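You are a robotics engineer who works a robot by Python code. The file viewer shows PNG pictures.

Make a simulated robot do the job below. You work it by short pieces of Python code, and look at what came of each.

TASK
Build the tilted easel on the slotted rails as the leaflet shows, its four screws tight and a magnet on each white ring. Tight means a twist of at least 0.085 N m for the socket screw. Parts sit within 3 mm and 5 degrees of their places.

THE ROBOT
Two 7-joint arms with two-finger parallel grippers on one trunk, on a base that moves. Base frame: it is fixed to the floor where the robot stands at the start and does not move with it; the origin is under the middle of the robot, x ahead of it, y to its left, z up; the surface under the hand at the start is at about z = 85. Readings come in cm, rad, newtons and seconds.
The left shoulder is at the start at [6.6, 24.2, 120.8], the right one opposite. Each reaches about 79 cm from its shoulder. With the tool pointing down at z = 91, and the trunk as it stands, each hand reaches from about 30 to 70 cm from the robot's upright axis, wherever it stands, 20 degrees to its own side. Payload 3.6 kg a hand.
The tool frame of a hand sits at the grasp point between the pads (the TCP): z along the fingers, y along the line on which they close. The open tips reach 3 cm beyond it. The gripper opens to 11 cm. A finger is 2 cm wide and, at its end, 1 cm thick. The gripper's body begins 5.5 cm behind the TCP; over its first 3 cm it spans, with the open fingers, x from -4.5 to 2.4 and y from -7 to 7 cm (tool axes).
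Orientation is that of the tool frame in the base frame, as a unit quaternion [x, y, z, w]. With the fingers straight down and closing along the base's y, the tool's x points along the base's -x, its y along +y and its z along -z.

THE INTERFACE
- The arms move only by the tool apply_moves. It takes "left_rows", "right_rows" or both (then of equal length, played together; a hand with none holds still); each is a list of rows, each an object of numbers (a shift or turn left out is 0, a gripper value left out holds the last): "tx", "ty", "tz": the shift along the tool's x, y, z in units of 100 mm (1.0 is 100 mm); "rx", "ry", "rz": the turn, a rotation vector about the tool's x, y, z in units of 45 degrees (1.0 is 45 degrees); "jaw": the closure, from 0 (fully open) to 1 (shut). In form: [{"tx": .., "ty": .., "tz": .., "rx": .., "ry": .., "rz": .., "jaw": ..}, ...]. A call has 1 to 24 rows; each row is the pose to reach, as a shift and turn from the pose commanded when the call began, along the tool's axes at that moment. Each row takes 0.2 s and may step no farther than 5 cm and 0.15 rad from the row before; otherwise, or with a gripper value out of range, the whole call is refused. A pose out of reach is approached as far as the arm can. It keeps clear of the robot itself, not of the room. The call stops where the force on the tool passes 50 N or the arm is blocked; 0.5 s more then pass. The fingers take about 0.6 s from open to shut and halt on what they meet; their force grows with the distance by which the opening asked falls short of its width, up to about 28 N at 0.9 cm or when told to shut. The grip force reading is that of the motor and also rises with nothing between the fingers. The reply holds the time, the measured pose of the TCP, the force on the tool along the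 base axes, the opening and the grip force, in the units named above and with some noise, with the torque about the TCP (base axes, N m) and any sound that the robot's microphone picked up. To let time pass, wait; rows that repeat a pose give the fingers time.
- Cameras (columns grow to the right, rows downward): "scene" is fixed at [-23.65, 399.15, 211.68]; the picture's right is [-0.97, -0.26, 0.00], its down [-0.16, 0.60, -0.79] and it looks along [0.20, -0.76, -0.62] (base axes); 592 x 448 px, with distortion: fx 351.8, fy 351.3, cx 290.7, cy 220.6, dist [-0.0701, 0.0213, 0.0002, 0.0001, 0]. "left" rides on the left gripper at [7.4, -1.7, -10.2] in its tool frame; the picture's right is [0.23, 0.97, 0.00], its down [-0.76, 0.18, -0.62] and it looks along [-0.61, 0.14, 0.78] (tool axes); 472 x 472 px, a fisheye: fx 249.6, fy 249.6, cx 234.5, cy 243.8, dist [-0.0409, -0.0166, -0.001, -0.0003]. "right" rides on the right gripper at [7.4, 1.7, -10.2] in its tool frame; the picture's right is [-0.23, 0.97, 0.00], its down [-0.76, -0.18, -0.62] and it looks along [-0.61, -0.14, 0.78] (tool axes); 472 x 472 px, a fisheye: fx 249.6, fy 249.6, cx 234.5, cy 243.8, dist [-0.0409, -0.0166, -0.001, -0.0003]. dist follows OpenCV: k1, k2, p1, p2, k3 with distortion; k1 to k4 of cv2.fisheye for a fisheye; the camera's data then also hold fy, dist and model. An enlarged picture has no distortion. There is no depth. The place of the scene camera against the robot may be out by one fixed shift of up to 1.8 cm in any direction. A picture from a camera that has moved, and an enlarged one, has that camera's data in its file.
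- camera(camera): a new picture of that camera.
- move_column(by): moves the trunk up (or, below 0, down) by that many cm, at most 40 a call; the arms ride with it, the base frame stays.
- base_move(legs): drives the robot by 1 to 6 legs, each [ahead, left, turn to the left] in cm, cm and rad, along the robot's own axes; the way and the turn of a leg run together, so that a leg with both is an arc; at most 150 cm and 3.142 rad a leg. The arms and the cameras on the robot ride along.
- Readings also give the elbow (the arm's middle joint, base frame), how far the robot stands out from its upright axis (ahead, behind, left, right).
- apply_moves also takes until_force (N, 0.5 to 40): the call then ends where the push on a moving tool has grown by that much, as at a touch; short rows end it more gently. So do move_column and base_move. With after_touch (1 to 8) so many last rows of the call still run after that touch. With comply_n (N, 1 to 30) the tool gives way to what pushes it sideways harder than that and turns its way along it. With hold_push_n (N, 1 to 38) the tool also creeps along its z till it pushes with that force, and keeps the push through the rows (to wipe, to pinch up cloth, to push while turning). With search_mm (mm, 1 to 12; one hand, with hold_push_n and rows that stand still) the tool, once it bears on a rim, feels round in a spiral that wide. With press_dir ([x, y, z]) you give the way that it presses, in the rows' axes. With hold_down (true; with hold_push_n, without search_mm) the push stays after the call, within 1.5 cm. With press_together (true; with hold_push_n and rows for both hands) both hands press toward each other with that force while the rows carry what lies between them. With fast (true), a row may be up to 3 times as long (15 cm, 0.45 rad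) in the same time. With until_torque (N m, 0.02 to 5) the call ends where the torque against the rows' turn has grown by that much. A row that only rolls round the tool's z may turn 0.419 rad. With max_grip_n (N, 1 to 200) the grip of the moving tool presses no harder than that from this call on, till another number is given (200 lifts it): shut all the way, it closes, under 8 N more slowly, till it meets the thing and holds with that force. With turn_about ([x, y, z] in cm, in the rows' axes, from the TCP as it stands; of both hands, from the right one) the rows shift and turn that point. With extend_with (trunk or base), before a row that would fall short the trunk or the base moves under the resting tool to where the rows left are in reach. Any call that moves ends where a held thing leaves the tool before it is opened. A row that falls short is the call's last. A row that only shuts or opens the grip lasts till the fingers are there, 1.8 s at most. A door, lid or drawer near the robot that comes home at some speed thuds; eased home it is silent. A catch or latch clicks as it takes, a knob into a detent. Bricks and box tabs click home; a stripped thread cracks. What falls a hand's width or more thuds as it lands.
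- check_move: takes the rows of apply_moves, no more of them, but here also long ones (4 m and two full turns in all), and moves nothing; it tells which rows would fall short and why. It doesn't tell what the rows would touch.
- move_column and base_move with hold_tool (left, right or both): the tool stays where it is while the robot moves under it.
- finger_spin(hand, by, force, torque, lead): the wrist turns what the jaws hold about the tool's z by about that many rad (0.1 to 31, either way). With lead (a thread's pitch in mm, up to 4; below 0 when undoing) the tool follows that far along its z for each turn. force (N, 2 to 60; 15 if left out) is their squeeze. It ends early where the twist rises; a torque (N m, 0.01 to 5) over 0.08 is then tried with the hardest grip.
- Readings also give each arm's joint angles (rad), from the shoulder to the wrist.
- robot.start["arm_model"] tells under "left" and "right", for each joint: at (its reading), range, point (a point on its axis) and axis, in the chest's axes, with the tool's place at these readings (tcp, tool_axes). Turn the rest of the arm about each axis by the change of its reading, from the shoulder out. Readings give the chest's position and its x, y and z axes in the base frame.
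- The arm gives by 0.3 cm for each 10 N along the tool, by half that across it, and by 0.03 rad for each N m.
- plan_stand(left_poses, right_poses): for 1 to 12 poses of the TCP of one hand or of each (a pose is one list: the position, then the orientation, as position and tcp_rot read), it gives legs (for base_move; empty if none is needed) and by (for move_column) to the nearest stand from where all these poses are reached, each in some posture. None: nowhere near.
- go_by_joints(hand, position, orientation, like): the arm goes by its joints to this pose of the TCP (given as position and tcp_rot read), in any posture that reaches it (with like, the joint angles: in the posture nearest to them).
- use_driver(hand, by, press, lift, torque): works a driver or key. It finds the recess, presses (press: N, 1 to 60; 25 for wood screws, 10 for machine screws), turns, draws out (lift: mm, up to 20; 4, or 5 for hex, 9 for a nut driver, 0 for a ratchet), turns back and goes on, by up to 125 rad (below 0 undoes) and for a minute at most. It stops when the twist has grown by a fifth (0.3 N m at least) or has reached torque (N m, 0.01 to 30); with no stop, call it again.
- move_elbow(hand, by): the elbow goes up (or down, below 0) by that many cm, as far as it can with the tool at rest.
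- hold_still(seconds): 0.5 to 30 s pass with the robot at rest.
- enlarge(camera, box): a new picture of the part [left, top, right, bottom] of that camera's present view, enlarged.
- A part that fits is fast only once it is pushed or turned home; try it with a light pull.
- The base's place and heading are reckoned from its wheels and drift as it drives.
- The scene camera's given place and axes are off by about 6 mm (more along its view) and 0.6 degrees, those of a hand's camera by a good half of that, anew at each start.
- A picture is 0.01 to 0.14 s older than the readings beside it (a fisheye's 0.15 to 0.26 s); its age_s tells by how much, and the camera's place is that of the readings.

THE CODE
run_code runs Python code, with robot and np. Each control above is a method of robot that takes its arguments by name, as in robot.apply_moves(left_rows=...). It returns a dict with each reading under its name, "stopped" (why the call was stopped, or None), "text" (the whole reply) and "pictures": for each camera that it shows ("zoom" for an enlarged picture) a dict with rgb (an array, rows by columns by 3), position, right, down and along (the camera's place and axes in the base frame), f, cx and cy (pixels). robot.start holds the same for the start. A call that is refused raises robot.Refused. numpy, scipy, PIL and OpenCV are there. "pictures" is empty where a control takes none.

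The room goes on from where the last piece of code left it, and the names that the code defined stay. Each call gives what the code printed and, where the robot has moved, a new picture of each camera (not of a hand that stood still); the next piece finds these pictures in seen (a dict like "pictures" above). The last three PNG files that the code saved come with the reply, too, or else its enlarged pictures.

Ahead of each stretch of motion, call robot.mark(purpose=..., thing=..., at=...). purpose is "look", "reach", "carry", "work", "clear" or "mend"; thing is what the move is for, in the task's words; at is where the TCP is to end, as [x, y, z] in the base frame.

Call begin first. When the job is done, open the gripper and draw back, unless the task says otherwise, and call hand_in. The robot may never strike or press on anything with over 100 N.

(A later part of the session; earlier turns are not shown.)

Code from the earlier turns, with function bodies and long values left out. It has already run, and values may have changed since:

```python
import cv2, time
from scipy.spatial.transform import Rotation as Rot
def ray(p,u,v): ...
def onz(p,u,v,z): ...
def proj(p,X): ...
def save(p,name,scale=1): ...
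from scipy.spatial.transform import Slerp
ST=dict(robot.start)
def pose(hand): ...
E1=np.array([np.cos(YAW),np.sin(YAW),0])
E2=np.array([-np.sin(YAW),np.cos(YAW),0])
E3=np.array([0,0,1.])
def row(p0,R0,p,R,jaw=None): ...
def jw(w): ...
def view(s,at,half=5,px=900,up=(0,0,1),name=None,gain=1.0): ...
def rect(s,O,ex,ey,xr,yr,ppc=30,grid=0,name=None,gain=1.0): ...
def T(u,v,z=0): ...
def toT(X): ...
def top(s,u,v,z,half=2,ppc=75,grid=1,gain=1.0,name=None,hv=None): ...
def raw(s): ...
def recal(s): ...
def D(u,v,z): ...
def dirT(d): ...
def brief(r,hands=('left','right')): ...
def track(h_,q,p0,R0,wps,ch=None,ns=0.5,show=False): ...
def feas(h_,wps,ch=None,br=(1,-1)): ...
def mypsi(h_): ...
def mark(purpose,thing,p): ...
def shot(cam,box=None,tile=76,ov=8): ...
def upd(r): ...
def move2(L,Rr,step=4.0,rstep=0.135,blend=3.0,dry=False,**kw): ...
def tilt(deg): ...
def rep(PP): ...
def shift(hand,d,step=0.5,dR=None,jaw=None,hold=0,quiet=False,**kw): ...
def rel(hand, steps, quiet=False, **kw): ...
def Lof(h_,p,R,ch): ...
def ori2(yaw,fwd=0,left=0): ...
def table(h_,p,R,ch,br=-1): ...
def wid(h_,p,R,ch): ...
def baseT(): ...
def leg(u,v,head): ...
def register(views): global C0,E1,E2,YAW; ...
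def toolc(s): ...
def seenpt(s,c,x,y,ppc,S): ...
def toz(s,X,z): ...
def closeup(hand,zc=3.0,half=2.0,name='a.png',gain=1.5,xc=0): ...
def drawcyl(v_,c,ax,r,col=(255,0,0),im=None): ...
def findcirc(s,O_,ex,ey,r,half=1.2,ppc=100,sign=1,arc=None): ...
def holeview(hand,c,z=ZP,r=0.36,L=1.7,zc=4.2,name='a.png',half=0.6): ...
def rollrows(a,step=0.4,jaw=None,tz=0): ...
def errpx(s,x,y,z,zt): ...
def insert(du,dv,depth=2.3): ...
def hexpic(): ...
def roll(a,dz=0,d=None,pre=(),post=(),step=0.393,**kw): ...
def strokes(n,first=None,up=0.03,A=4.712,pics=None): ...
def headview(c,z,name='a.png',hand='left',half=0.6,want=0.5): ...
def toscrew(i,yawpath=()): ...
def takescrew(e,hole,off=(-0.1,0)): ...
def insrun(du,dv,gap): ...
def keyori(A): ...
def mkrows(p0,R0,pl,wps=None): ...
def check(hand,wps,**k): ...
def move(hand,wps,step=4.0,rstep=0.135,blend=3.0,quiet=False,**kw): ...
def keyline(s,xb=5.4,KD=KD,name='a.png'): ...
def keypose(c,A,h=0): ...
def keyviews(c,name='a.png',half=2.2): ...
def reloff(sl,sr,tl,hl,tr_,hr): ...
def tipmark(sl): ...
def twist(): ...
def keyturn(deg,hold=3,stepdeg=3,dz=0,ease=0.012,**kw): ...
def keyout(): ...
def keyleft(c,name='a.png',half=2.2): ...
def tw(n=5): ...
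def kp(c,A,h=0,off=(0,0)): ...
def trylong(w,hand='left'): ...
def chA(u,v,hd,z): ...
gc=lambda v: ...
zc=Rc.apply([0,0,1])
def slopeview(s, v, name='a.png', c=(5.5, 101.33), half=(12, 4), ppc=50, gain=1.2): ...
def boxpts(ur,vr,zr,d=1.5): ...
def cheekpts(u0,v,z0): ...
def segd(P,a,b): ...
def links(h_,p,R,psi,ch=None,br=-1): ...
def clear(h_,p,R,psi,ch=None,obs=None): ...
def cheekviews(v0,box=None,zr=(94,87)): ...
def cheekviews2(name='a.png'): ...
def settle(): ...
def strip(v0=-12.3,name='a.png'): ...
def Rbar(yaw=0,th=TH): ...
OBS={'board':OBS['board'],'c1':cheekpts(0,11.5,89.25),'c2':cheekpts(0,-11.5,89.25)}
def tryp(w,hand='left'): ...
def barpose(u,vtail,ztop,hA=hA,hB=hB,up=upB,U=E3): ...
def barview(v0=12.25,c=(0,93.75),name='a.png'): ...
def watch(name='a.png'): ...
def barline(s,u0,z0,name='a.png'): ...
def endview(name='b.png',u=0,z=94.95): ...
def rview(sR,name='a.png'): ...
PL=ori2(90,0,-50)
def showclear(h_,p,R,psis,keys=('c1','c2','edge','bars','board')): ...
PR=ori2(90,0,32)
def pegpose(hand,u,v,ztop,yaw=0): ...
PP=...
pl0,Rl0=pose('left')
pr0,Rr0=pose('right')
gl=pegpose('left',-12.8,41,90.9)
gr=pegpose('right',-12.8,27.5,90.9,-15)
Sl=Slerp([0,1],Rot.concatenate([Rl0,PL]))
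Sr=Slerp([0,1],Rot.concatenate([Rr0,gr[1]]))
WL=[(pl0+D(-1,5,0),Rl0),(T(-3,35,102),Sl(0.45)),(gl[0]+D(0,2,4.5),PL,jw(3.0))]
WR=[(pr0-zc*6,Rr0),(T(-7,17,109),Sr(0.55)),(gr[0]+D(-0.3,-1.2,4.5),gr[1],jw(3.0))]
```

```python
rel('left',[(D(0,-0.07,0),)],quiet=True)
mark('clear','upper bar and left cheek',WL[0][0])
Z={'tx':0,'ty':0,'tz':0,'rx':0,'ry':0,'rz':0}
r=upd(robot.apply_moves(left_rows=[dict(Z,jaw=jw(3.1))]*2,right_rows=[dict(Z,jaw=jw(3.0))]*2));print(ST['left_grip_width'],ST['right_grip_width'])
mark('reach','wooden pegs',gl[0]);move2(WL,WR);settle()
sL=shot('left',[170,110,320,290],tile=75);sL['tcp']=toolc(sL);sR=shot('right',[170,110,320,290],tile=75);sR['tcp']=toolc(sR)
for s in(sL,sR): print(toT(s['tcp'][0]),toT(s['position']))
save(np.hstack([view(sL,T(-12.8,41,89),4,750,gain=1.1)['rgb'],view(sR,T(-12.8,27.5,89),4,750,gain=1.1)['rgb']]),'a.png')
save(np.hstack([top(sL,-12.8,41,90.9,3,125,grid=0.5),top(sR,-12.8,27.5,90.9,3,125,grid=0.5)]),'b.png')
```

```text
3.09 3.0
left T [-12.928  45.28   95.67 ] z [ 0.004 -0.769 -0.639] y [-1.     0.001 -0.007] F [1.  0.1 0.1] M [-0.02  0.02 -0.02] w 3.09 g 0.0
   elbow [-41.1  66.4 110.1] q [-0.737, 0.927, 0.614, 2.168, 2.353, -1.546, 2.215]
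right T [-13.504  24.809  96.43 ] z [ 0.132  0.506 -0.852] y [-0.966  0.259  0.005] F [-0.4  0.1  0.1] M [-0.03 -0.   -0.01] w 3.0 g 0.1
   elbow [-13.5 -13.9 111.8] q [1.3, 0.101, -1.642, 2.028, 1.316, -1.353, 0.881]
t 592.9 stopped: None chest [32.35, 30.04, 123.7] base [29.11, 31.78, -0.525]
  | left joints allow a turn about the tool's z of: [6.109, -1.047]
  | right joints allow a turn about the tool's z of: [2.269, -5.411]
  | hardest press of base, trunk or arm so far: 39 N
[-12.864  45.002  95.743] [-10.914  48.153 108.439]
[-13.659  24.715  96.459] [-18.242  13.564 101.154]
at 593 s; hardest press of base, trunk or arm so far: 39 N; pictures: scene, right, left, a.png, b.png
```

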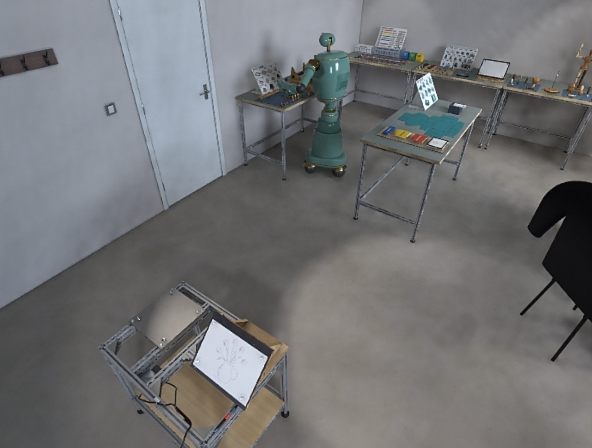

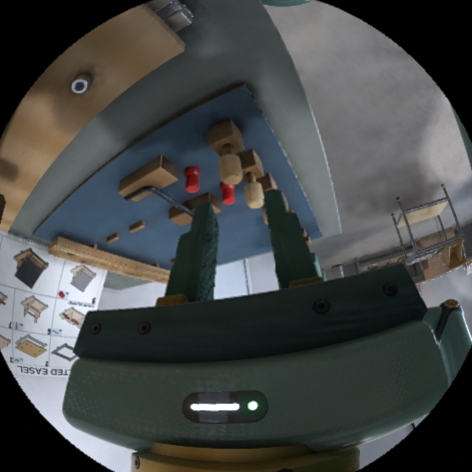

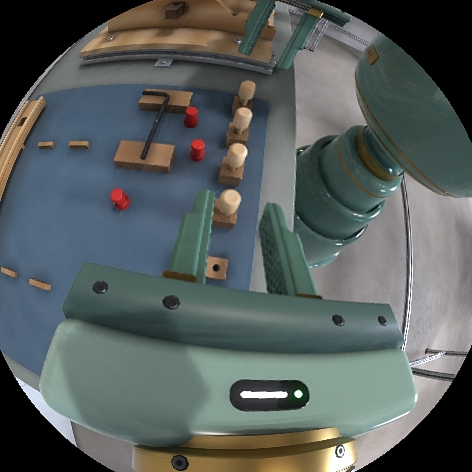

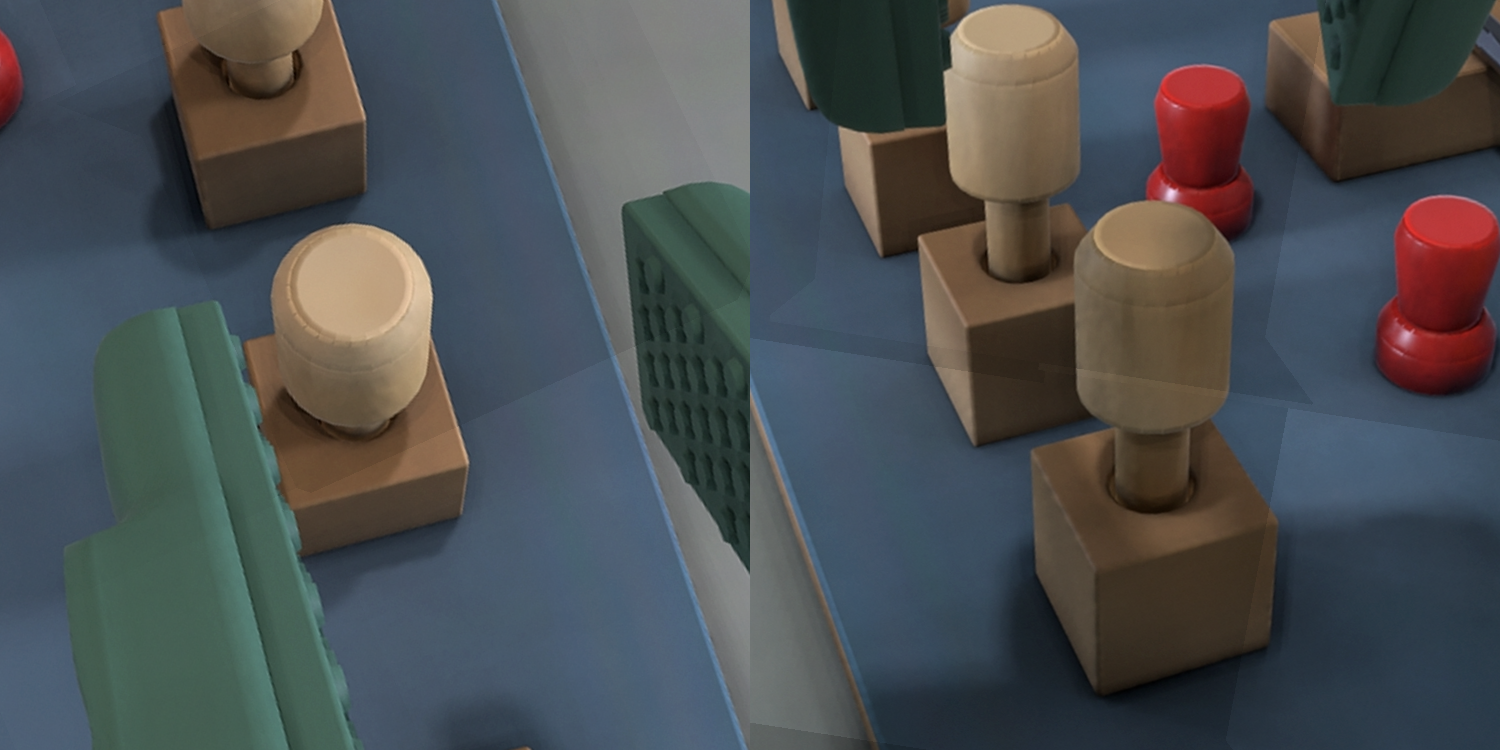

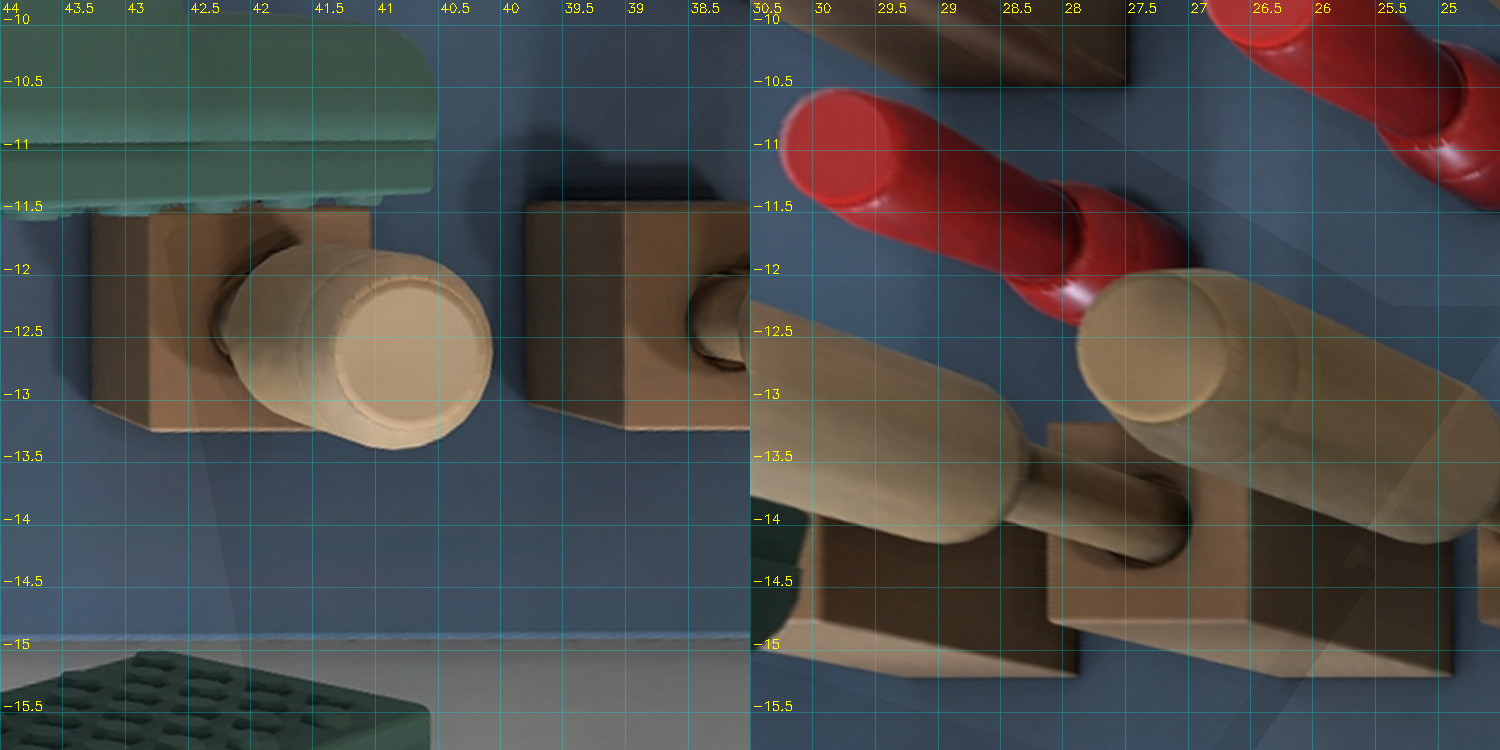

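```python
def axisview(s,c,zr,half=2,ppc=120,gain=1.3):
    X=T(c[0],c[1],0);d=X-s['position'];d[2]=0;d/=np.linalg.norm(d);e=np.cross(d,E3);return rect(s,X,e,E3,(-half,half),zr,ppc=ppc,grid=0.5,gain=gain)
save(np.hstack([axisview(sR,(-12.58,27.27),(92,85)),axisview(sR,(-12.58,31.8),(92,85)),axisview(sL,(-12.6,36.25),(92,85))]),'a.png')
```

```text
at 593 s; hardest press of base, trunk or arm so far: 39 N; pictures: a.png
```

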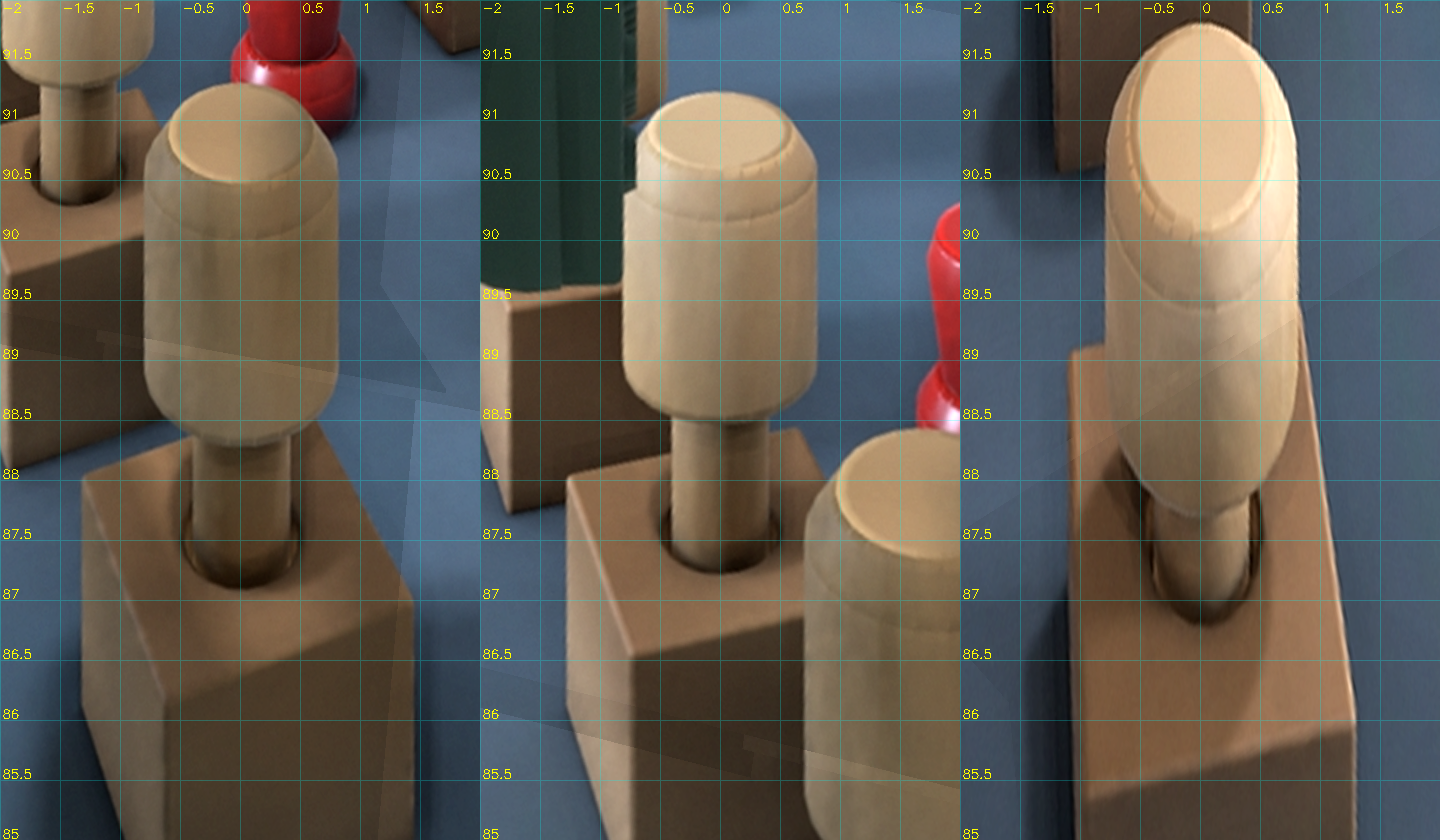

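```python
def rel2(Ls,Rs,quiet=False,**kw):
    rows={}
    for h_,st in(('left',Ls),('right',Rs)):
        if st is None: continue
        p0,R0=pose(h_);rows[h_+'_rows']=[row(p0,R0,p0+np.array(s[0],float),(Rot.from_rotvec(s[1]) if len(s)>1 and s[1] is not None else Rot.identity())*R0,s[2] if len(s)>2 else None) for s in st]
    r=upd(robot.apply_moves(**rows,**kw))
    if not quiet: brief(r,tuple(k[:-5] for k in rows))
    return r
dl=T(-12.64,42.92,91.35)-sL['tcp'][0];dr=T(-13.03,25.61,91.7)-sR['tcp'][0]
fs=((0.3,0.2),(0.8,0.55),(1,0.85),(1,1),(1,1))
hz=lambda d,a,b:np.array([d[0]*a,d[1]*a,d[2]*b])
rel2([(hz(dl,a,b),None,jw(2.7)) for a,b in fs],[(hz(dr,a,b),None,jw(2.7)) for a,b in fs],quiet=True)
O=np.zeros(3);rel2([(O,None,1.0)],[(O,None,1.0)])
def pegshot(hand):
    s=shot(hand,[180,100,310,260],tile=80);s['tcp']=toolc(s);print(hand,toT(s['tcp'][0]),toT(s['position']));return s
sL0=pegshot('left');sR0=pegshot('right')
save(np.hstack([view(sL0,T(-12.64,40.72,89),3,700,gain=1.1)['rgb'],view(sR0,T(-12.58,27.27,89),3,700,gain=1.1)['rgb']]),'a.png')
```

```text
left T [-12.754  43.101  91.29 ] z [ 0.001 -0.768 -0.641] y [-1.     0.003 -0.004] F [-0.3 -0.1  0.1] M [-0.   -0.02  0.  ] w 1.45 g 27.8
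   elbow [-40.2  65.4 107.5] q [-0.634, 0.89, 0.419, 2.126, 2.215, -1.47, 2.159]
right T [-12.881  25.762  91.57 ] z [ 0.133  0.508 -0.851] y [-0.966  0.26   0.004] F [-0.1 -0.8  1.3] M [0.02 0.05 0.03] w 1.42 g 28.4
   elbow [-14.9 -12.7 108.7] q [1.206, 0.084, -1.689, 1.916, 1.208, -1.272, 0.791]
t 595.2 stopped: None chest [32.39, 30.05, 123.41] base [29.11, 31.78, -0.525]
  | left joints allow a turn about the tool's z of: [5.934, -1.222]
  | right joints allow a turn about the tool's z of: [2.618, -4.887]
  | hardest press of base, trunk or arm so far: 39 N
left [-12.699  43.078  91.312] [-10.751  46.225 104.009]
right [-12.812  25.654  91.598] [-17.365  14.496  96.303]
at 595 s; hardest press of base, trunk or arm so far: 39 N; pictures: scene, right, left, a.png
```

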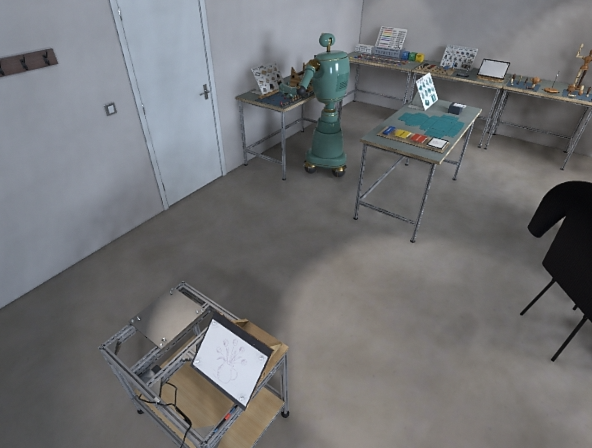

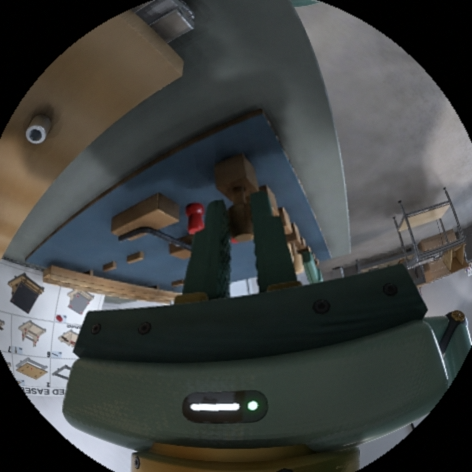

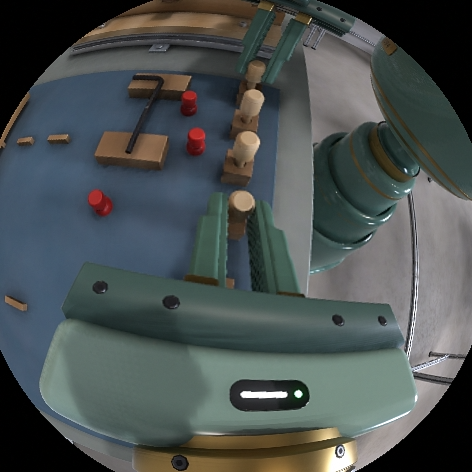

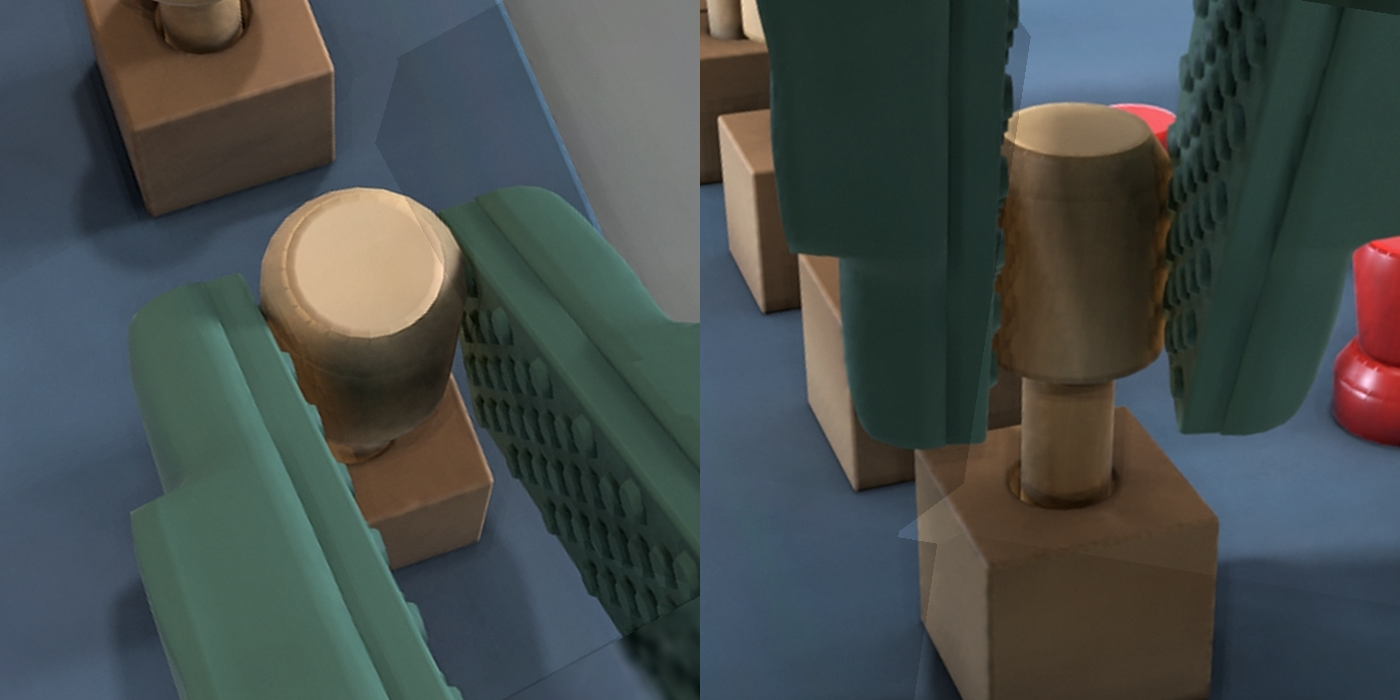

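```python
vL=view(sL0,T(-12.64,40.72,89),3,700);vR=view(sR0,T(-12.58,27.27,89),3,700)
tL=onz(vL,369,263,90.9);tR=onz(vR,382,130,90.9);print(toT(tL),toT(tR),toT(onz(vR,367,487,87.5)))
PEG={h_:s['tcp'][1].inv().apply(t-s['tcp'][0]) for h_,s,t in(('left',sL0,tL),('right',sR0,tR))};PUP={h_:s['tcp'][1].inv().apply(E3) for h_,s in(('left',sL0),('right',sR0))};print(PEG)
mark('carry','wooden pegs',T(0,15.4,97.8))
st=[(E3*z,) for z in(0.8,2.2,4.2,6,6.5,6.5)];rel2(st,st)
def pegin(hand,name=None):
    s=pegshot(hand);p,R=s['tcp'];t=p+R.apply(PEG[hand]);up=R.apply(PUP[hand]);v=view(s,t-up*2.8,3.4,750,gain=1.4);im=v['rgb'].copy()
    drawp=lambda c,r:cv2.polylines(im,[proj(v,[c+r*(np.cos(a)*E1+np.sin(a)*E2) for a in np.linspace(0,6.283,30)]).round().astype(np.int32)],False,(0,255,255),1,cv2.LINE_AA)
    drawp(t,0.6);drawp(t-up*2.2,0.4);drawp(t-up*5.3,0.4);s['v']=v;s['im']=im;return s
sL=pegin('left');sR=pegin('right');save(np.hstack([sL['im'],sR['im']]),'a.png')
```

```text
[-12.771  40.796  90.9  ] [-12.237  27.426  90.9  ] [-12.373  27.371  87.5  ]
{'left': array([1.144, 0.072, 2.017]), 'right': array([-1.222, -0.099,  1.568])}
left T [-12.795  43.096  97.75 ] z [ 0.004 -0.768 -0.641] y [-1.     0.001 -0.007] F [ 0.1 -0.2 -0.3] M [-0.02 -0.04 -0.02] w 1.45 g 28.6
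   elbow [-40.2  67.3 110.4] q [-0.731, 0.96, 0.63, 2.253, 2.337, -1.503, 2.302]
right T [-12.902  25.647  98.17 ] z [ 0.134  0.506 -0.852] y [-0.966  0.26   0.002] F [ 0.   0.2 -0.5] M [ 0.01 -0.01  0.01] w 1.42 g 27.9
   elbow [-12.9 -12.6 113.1] q [1.344, 0.07, -1.611, 2.005, 1.377, -1.368, 0.885]
t 596.7 stopped: None chest [32.39, 29.96, 123.64] base [29.11, 31.78, -0.525]
  | left joints allow a turn about the tool's z of: [6.283, -0.873]
  | right joints allow a turn about the tool's z of: [2.094, -4.014]
  | hardest press of base, trunk or arm so far: 39 N
left [-12.615  42.926  97.783] [-10.61   46.086 110.468]
right [-13.049  25.675  98.185] [-17.592  14.506 102.873]
at 597 s; hardest press of base, trunk or arm so far: 39 N; pictures: scene, right, left, a.png
```

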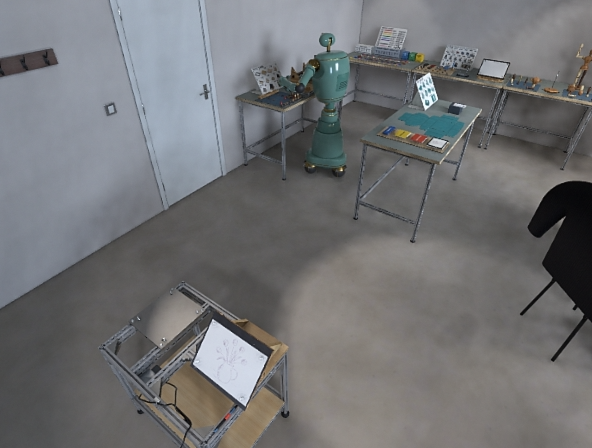

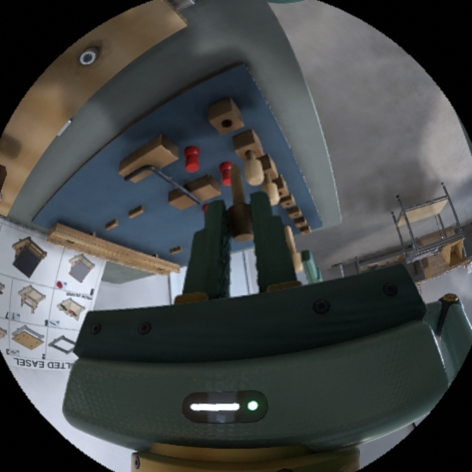

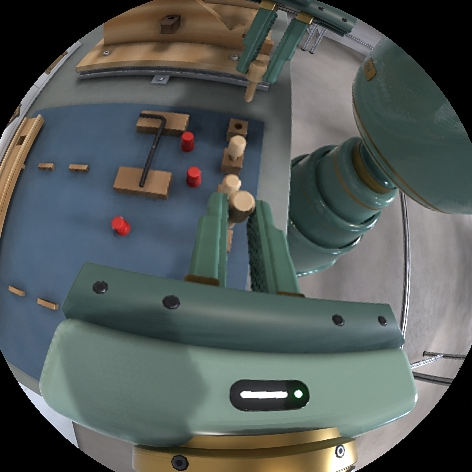

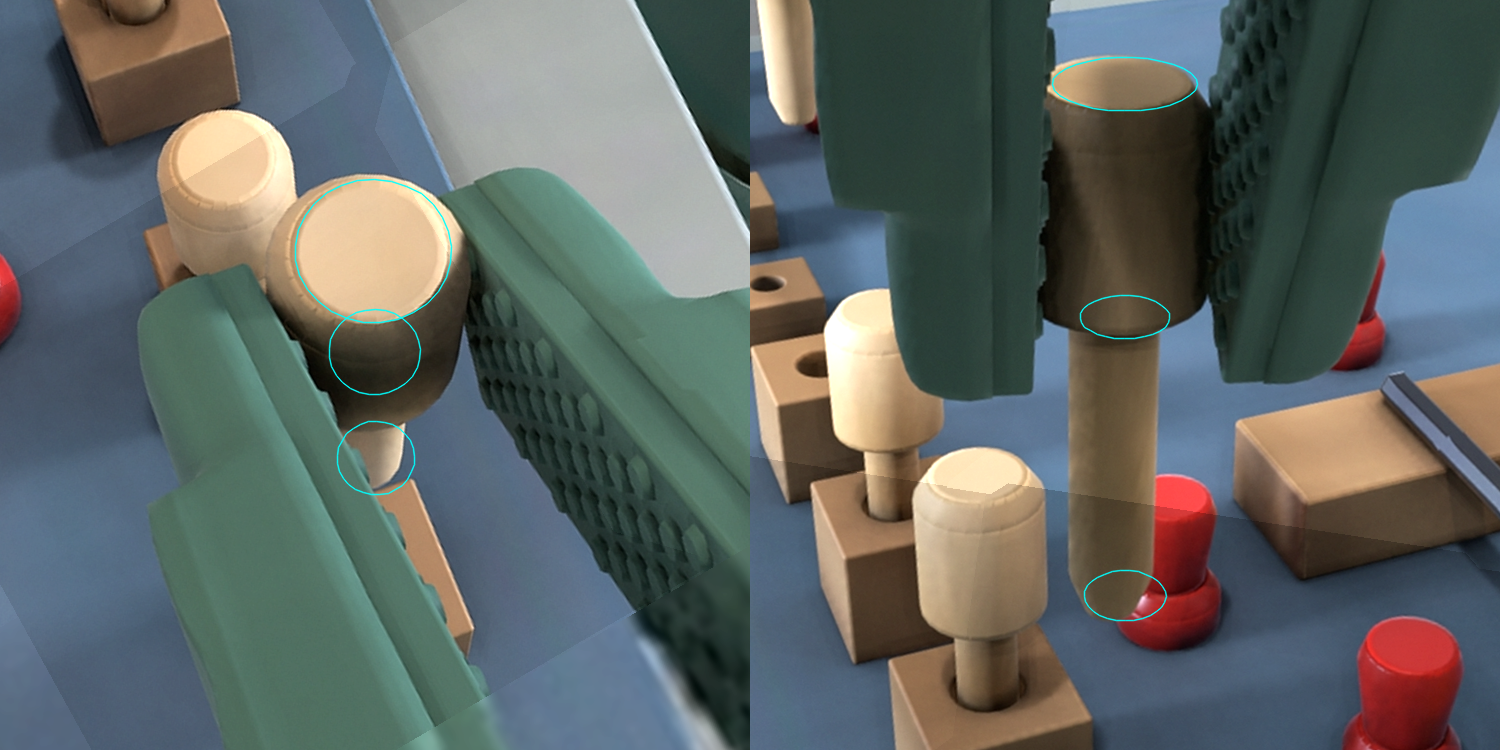

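```python
TIP={}
def settip(hand,s,px):
    p,R=s['tcp'];m=p+R.apply(PEG[hand]-PUP[hand]*5.35);cp=s['v']['position'];d=ray(s['v'],*px);d=d[1] if isinstance(d,tuple) else d
    t=cp+d*((m-cp)@d)/(d@d);TIP[hand]=R.inv().apply(t-p);ax=R.apply(PEG[hand]-TIP[hand]);print(hand,TIP[hand],'axis',dirT(ax/np.linalg.norm(ax)))
settip('left',sL,(364,464));settip('right',sR,(1110-750,602))
def tippose(hand,u,v,z):
    ax=PEG[hand]-TIP[hand];ax/=np.linalg.norm(ax);R0=PL if hand=='left' else PR;a=R0.apply(ax);R=Rot.from_rotvec(np.cross(a,E3))*R0
    return T(u,v,z)-R.apply(TIP[hand]),R
WL=[tippose('left',-6,28,96.3),tippose('left',0,13.9,95.9)]
pr0,Rr0=pose('right');e=tippose('right',0,-14.1,95.9)
WR=[(T(-13.5,15,103),Rr0),(T(-12.5,-12,103),e[1]),(T(-5,-19,102.3),e[1]),e]
feas('right',WR,br=(-1,));move2(WL,WR,dry=True)
_,_,Q=track('right',np.array(ST['right_joint angles']),pr0,Rr0,WR,show=True)
```

```text
left [-2.982 -0.013  5.447] axis [-0.019 -0.     1.   ]
right [1.592 0.017 6.147] axis [ 0.025 -0.007  1.   ]
[-13.  15. 103.] L30  -1:[(25, 165)][ 1.9 -2.6  1. ]
[-12. -12. 103.] L32  -1:[(35, 105)][ 2.5 -2.5  0.1]
[ -5. -19. 102.] L42  -1:[(35, 115)][ 2.4 -1.9 -0.5]
[ -0. -16. 102.] L45  -1:[(30, 120)][ 2.3 -2.1 -0.4]
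15 every row is in reach
0.2 [ 1.36  0.13 -1.6   2.07  1.4  -1.38  0.88] e 0.000 elb [-13. -15. 114.]
1.1 [ 1.44  0.5  -1.52  2.33  1.58 -1.35  0.73] e 0.000 elb [-16. -25. 117.]
2.2 [ 1.37  1.28 -1.37  2.13  2.29 -1.41 -0.59] e 0.000 elb [-36. -39. 120.]
3.7 [ 1.37  1.05 -1.32  1.68  2.39 -1.58 -0.73] e 0.000 elb [-29. -37. 119.]
4.0 [ 1.37  0.99 -1.31  1.64  2.37 -1.59 -0.71] e 0.000 elb [-28. -36. 118.]
at 597 s; hardest press of base, trunk or arm so far: 39 N; pictures: scene
```

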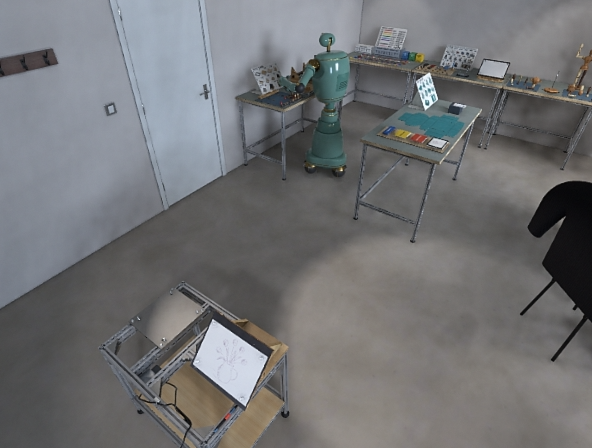

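```python
move2(WL,WR,step=3.5);settle()
def holeviews(u,z,name='a.png',hands=('left','right')):
    out={};ims=[]
    for h_ in hands:
        v0=13.15 if h_=='left' else -13.15;X=T(u,v0,z+0.6)
        b=dict(robot.camera(camera=h_)['pictures'][h_]);b['cam']=h_;raw(b);recal(b);q=proj(b,X)
        s=shot(h_,[q[0]-48,q[1]-48,q[0]+48,q[1]+48],tile=97);s['tcp']=toolc(s);s['v']=view(s,X,2.6,800,gain=1.7);p,R=s['tcp'];t=p+R.apply(TIP[h_]);s['tip']=t
        im=s['v']['rgb'].copy()
        for c,r_,col in((t,0.23,(0,255,255)),(np.array([t[0],t[1],z]),0.47,(255,255,0))):
            cv2.polylines(im,[proj(s['v'],[c+r_*(np.cos(a)*E1+np.sin(a)*E2) for a in np.linspace(0,6.283,30)]).round().astype(np.int32)],False,col,1,cv2.LINE_AA)
        print(h_,'tip',toT(t));out[h_]=s;ims.append(im)
    save(np.hstack(ims),name);return out
HV=holeviews(0,94.92)
```

```text
left T [  0.116  16.291 101.66 ] z [-0.017 -0.772 -0.636] y [-1.     0.004  0.021] F [ 0.5 -0.1 -0.3] M [0.02 0.03 0.03] w 1.45 g 27.6
   elbow [-12.   56.7 110.3] q [1.009, 0.824, -1.068, 2.03, 1.813, -1.08, 3.0]
right T [ -0.099 -15.945 101.67 ] z [ 0.021  0.523 -0.852] y [-1.     0.003 -0.023] F [-0.   0.1 -0.1] M [ 0.01 -0.01  0.  ] w 1.42 g 28.4
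   elbow [-28.  -36.  118.5] q [1.391, 1.002, -1.34, 1.639, 2.375, -1.566, -0.724]
t 600.5 stopped: None chest [32.39, 29.92, 123.6] base [29.1, 31.78, -0.525]
  | left joints allow a turn about the tool's z of: [6.109, 0.0]
  | right joints allow a turn about the tool's z of: [4.189, -2.967]
  | hardest press of base, trunk or arm so far: 39 N
left tip [ 0.069 13.779 95.856]
right tip [  0.028 -14.11   95.649]
at 601 s; hardest press of base, trunk or arm so far: 39 N; pictures: scene, right, left, a.png
```

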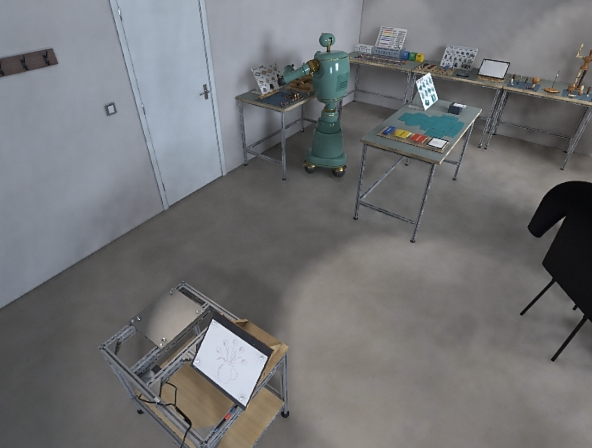

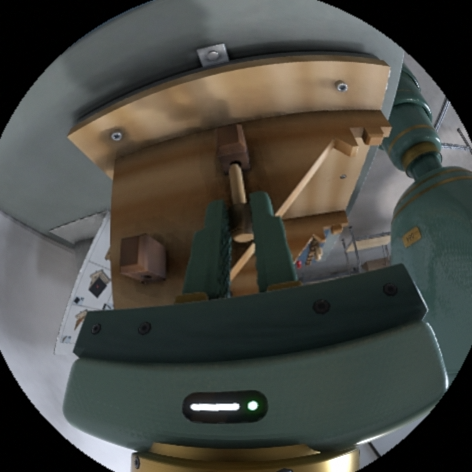

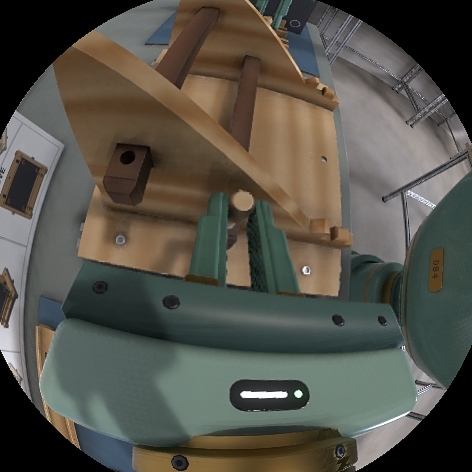

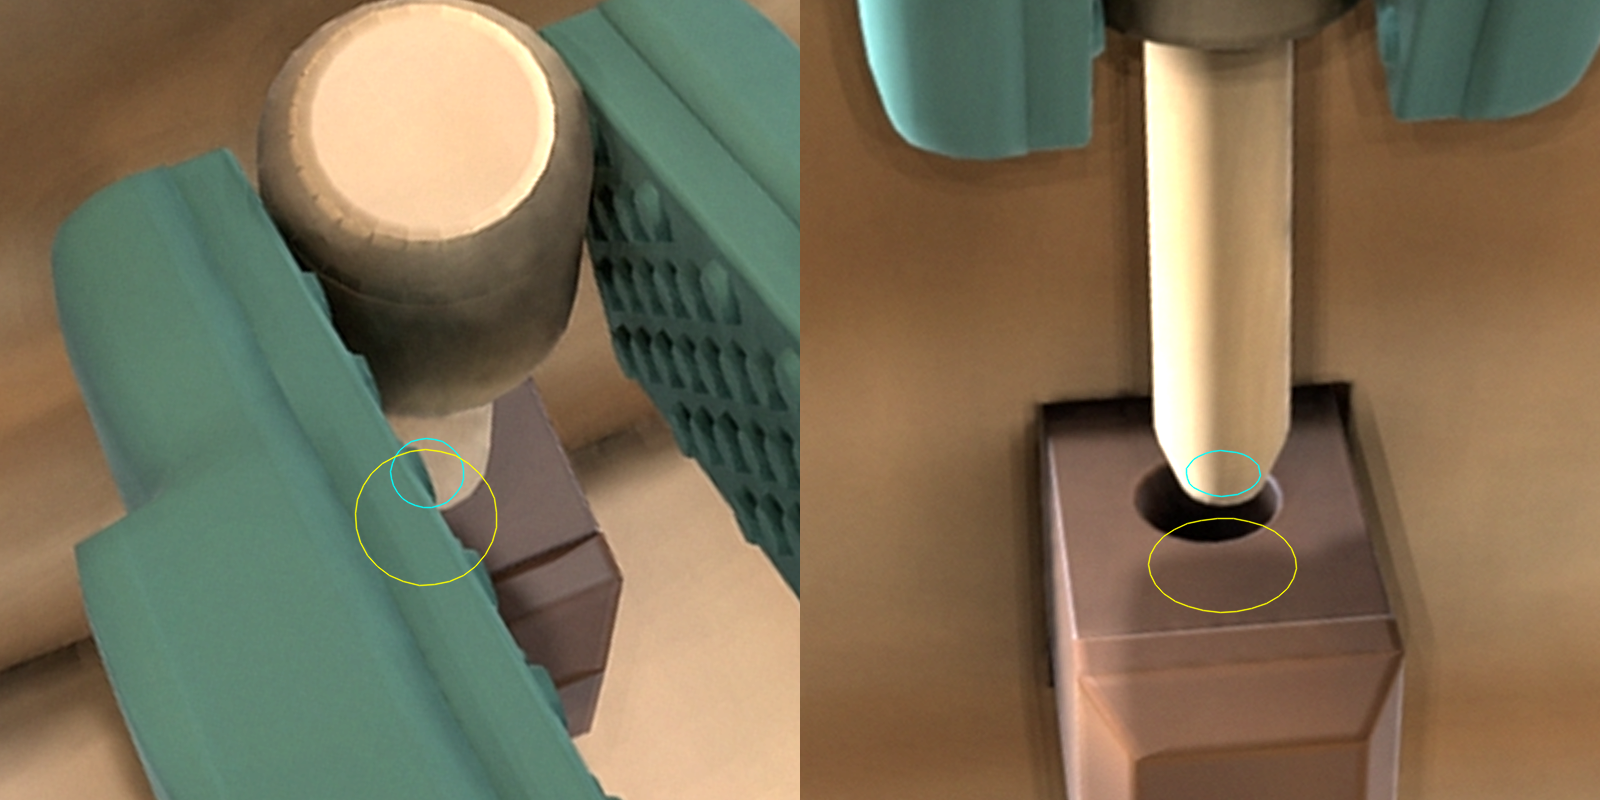

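```python
sL,sR=HV['left'],HV['right']
c=toT(onz(sL['v'],598,530,94.92));print('corner',c,toT(onz(sL['v'],528,378,94.92)),toT(onz(sL['v'],492,577,94.92)))
hl=T(c[0]+0.985,c[1]-1.28,94.92);hr=onz(sR['v'],408,497,94.92);print(toT(hl),toT(hr),'face',toT(onz(sR['v'],400,392,95.06)),'end',toT(onz(sR['v'],435,626,94.92)),'sides',toT(onz(sR['v'],274,638,94.92)),toT(onz(sR['v'],591,614,94.92)))
dl=hl-sL['tip'];dr=hr-sR['tip'];print(dirT(dl),dirT(dr))
p0,R0=pose('left');tryp([(p0+dl+E3*0.3,R0),(p0+dl-E3*3.1,R0)]);print(mypsi('left'))
```

```text
corner [-0.951 14.294 94.92 ] [-0.939 13.135 94.92 ] [-0.177 14.328 94.92 ]
[ 0.034 13.014 94.92 ] [  0.024 -13.416  94.92 ] face [  0.09  -12.437  95.06 ] end [  0.03 -14.72  94.92] sides [ -0.968 -14.712  94.92 ] [  1.007 -14.724  94.92 ]
[-0.035 -0.765 -0.936] [-0.004  0.694 -0.729]
2 every row is in reach 
70.0
at 601 s; hardest press of base, trunk or arm so far: 39 N; pictures: scene
```

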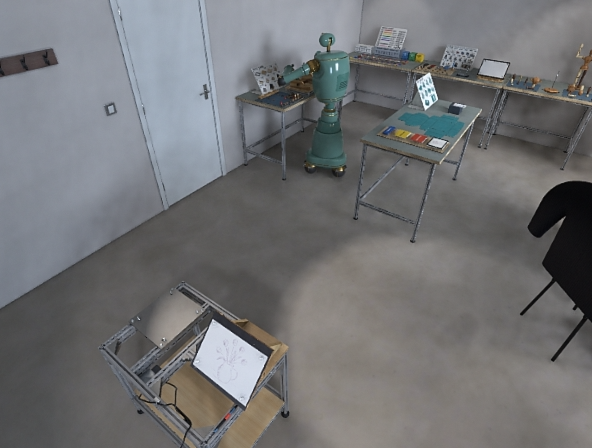

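```python
def pegrows(d,depth=2.95):
    h=np.array([d[0],d[1],0]);z=d[2]
    return [(h*0.7+E3*z*0.25,),(h+E3*(z+0.4),),(h+E3*(z+0.15),),(h+E3*(z-0.25),),(h+E3*(z-0.9),),(h+E3*(z-2.0),),(h+E3*(z-depth),)]
mark('work','wooden pegs',pose('left')[0]+dl-E3*2.95)
r=rel2(pegrows(dl),pegrows(dr),until_force=4)
HV=holeviews(0,94.92)
```

```text
left T [  0.106  15.218 100.39 ] z [-0.017 -0.772 -0.636] y [-1.     0.004  0.021] F [ 0.2 -0.   0. ] M [-0.02 -0.01 -0.01] w 1.45 g 28.2
   elbow [-11.2  56.5 110.1] q [1.035, 0.808, -1.143, 2.007, 1.777, -1.014, 2.981]
right T [ -0.18  -15.281 100.84 ] z [ 0.024  0.523 -0.852] y [-1.     0.004 -0.025] F [ 0.1 -0.5  1.3] M [-0.02 -0.04 -0.04] w 1.42 g 28.2
   elbow [-27.6 -35.8 118.2] q [1.368, 0.993, -1.339, 1.655, 2.346, -1.538, -0.723]
t 602.7 stopped: stopped in row 6 (right hand): the force on the tool changed by as much as was asked; the commanded pose now lies on the row's line, as far along as the tool got chest [32.3, 29.94, 123.51] base [29.11, 31.78, -0.525]
  | left joints allow a turn about the tool's z of: [6.109, 0.0]
  | right joints allow a turn about the tool's z of: [4.189, -2.967]
  | hardest press of base, trunk or arm so far: 39 N
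  | stopped in row 6 (right hand): the force on the tool changed by as much as was asked; the commanded pose now lies on the row's line, as far along as the tool got
left tip [-0.022 13.022 94.616]
right tip [ -0.213 -13.506  94.846]
at 603 s; hardest press of base, trunk or arm so far: 39 N; pictures: scene, right, left, a.png
```

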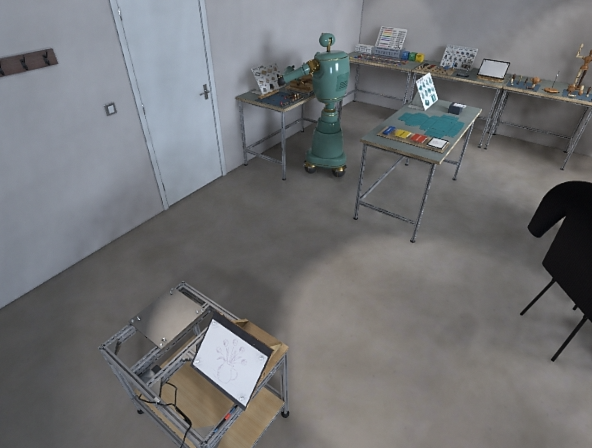

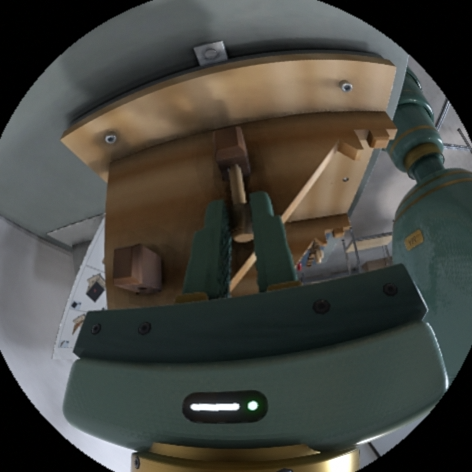

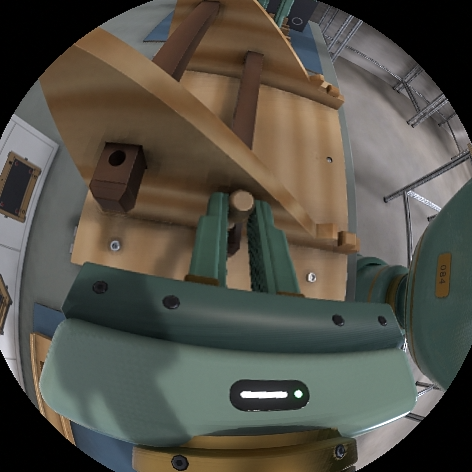

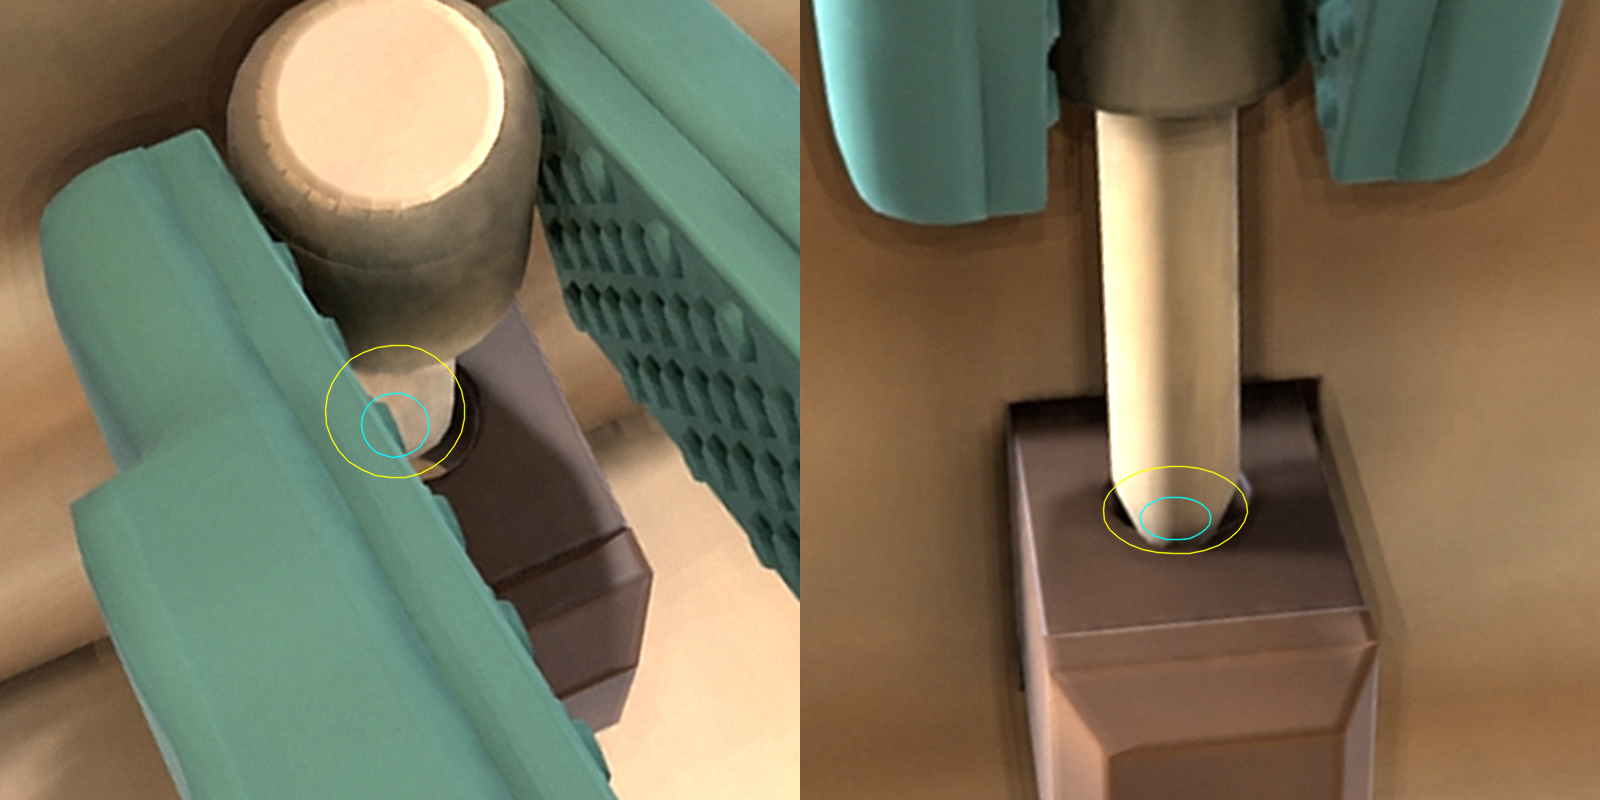

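```python
Ls=[(D(-0.04,0,z),) for z in(-0.05,-0.2,-0.5,-1.0,-1.9,-2.65)]
Rs=[(D(0,v,z),) for v,z in((0.15,0.1),(0.24,0.0),(0.24,-0.35),(0.22,-1.0),(0.2,-2.0),(0.2,-2.9))]
r=rel2(Ls,Rs,until_force=5)
HV=holeviews(0,94.92)
```

```text
left T [-0.044 15.386 97.74 ] z [-0.014 -0.771 -0.636] y [-1.     0.003  0.018] F [-0.5  0.5 -0.1] M [0.02 0.01 0.07] w 1.45 g 28.2
   elbow [-12.2  55.9 108.8] q [0.981, 0.801, -1.154, 1.977, 1.74, -0.974, 2.92]
right T [ -0.204 -15.076  97.97 ] z [ 0.019  0.524 -0.852] y [-1.     0.    -0.022] F [-0.1  0.2  0.5] M [ 0.04 -0.    0.02] w 1.42 g 28.0
   elbow [-27.7 -35.8 116.7] q [1.306, 0.976, -1.339, 1.63, 2.293, -1.485, -0.771]
t 604.7 stopped: None chest [32.32, 29.92, 123.52] base [29.11, 31.78, -0.525]
  | left joints allow a turn about the tool's z of: [5.934, 0.0]
  | right joints allow a turn about the tool's z of: [4.363, -2.967]
  | hardest press of base, trunk or arm so far: 39 N
left tip [-0.032 13.042 91.937]
right tip [ -0.113 -13.15   91.889]
at 605 s; hardest press of base, trunk or arm so far: 39 N; pictures: scene, right, left, a.png
```

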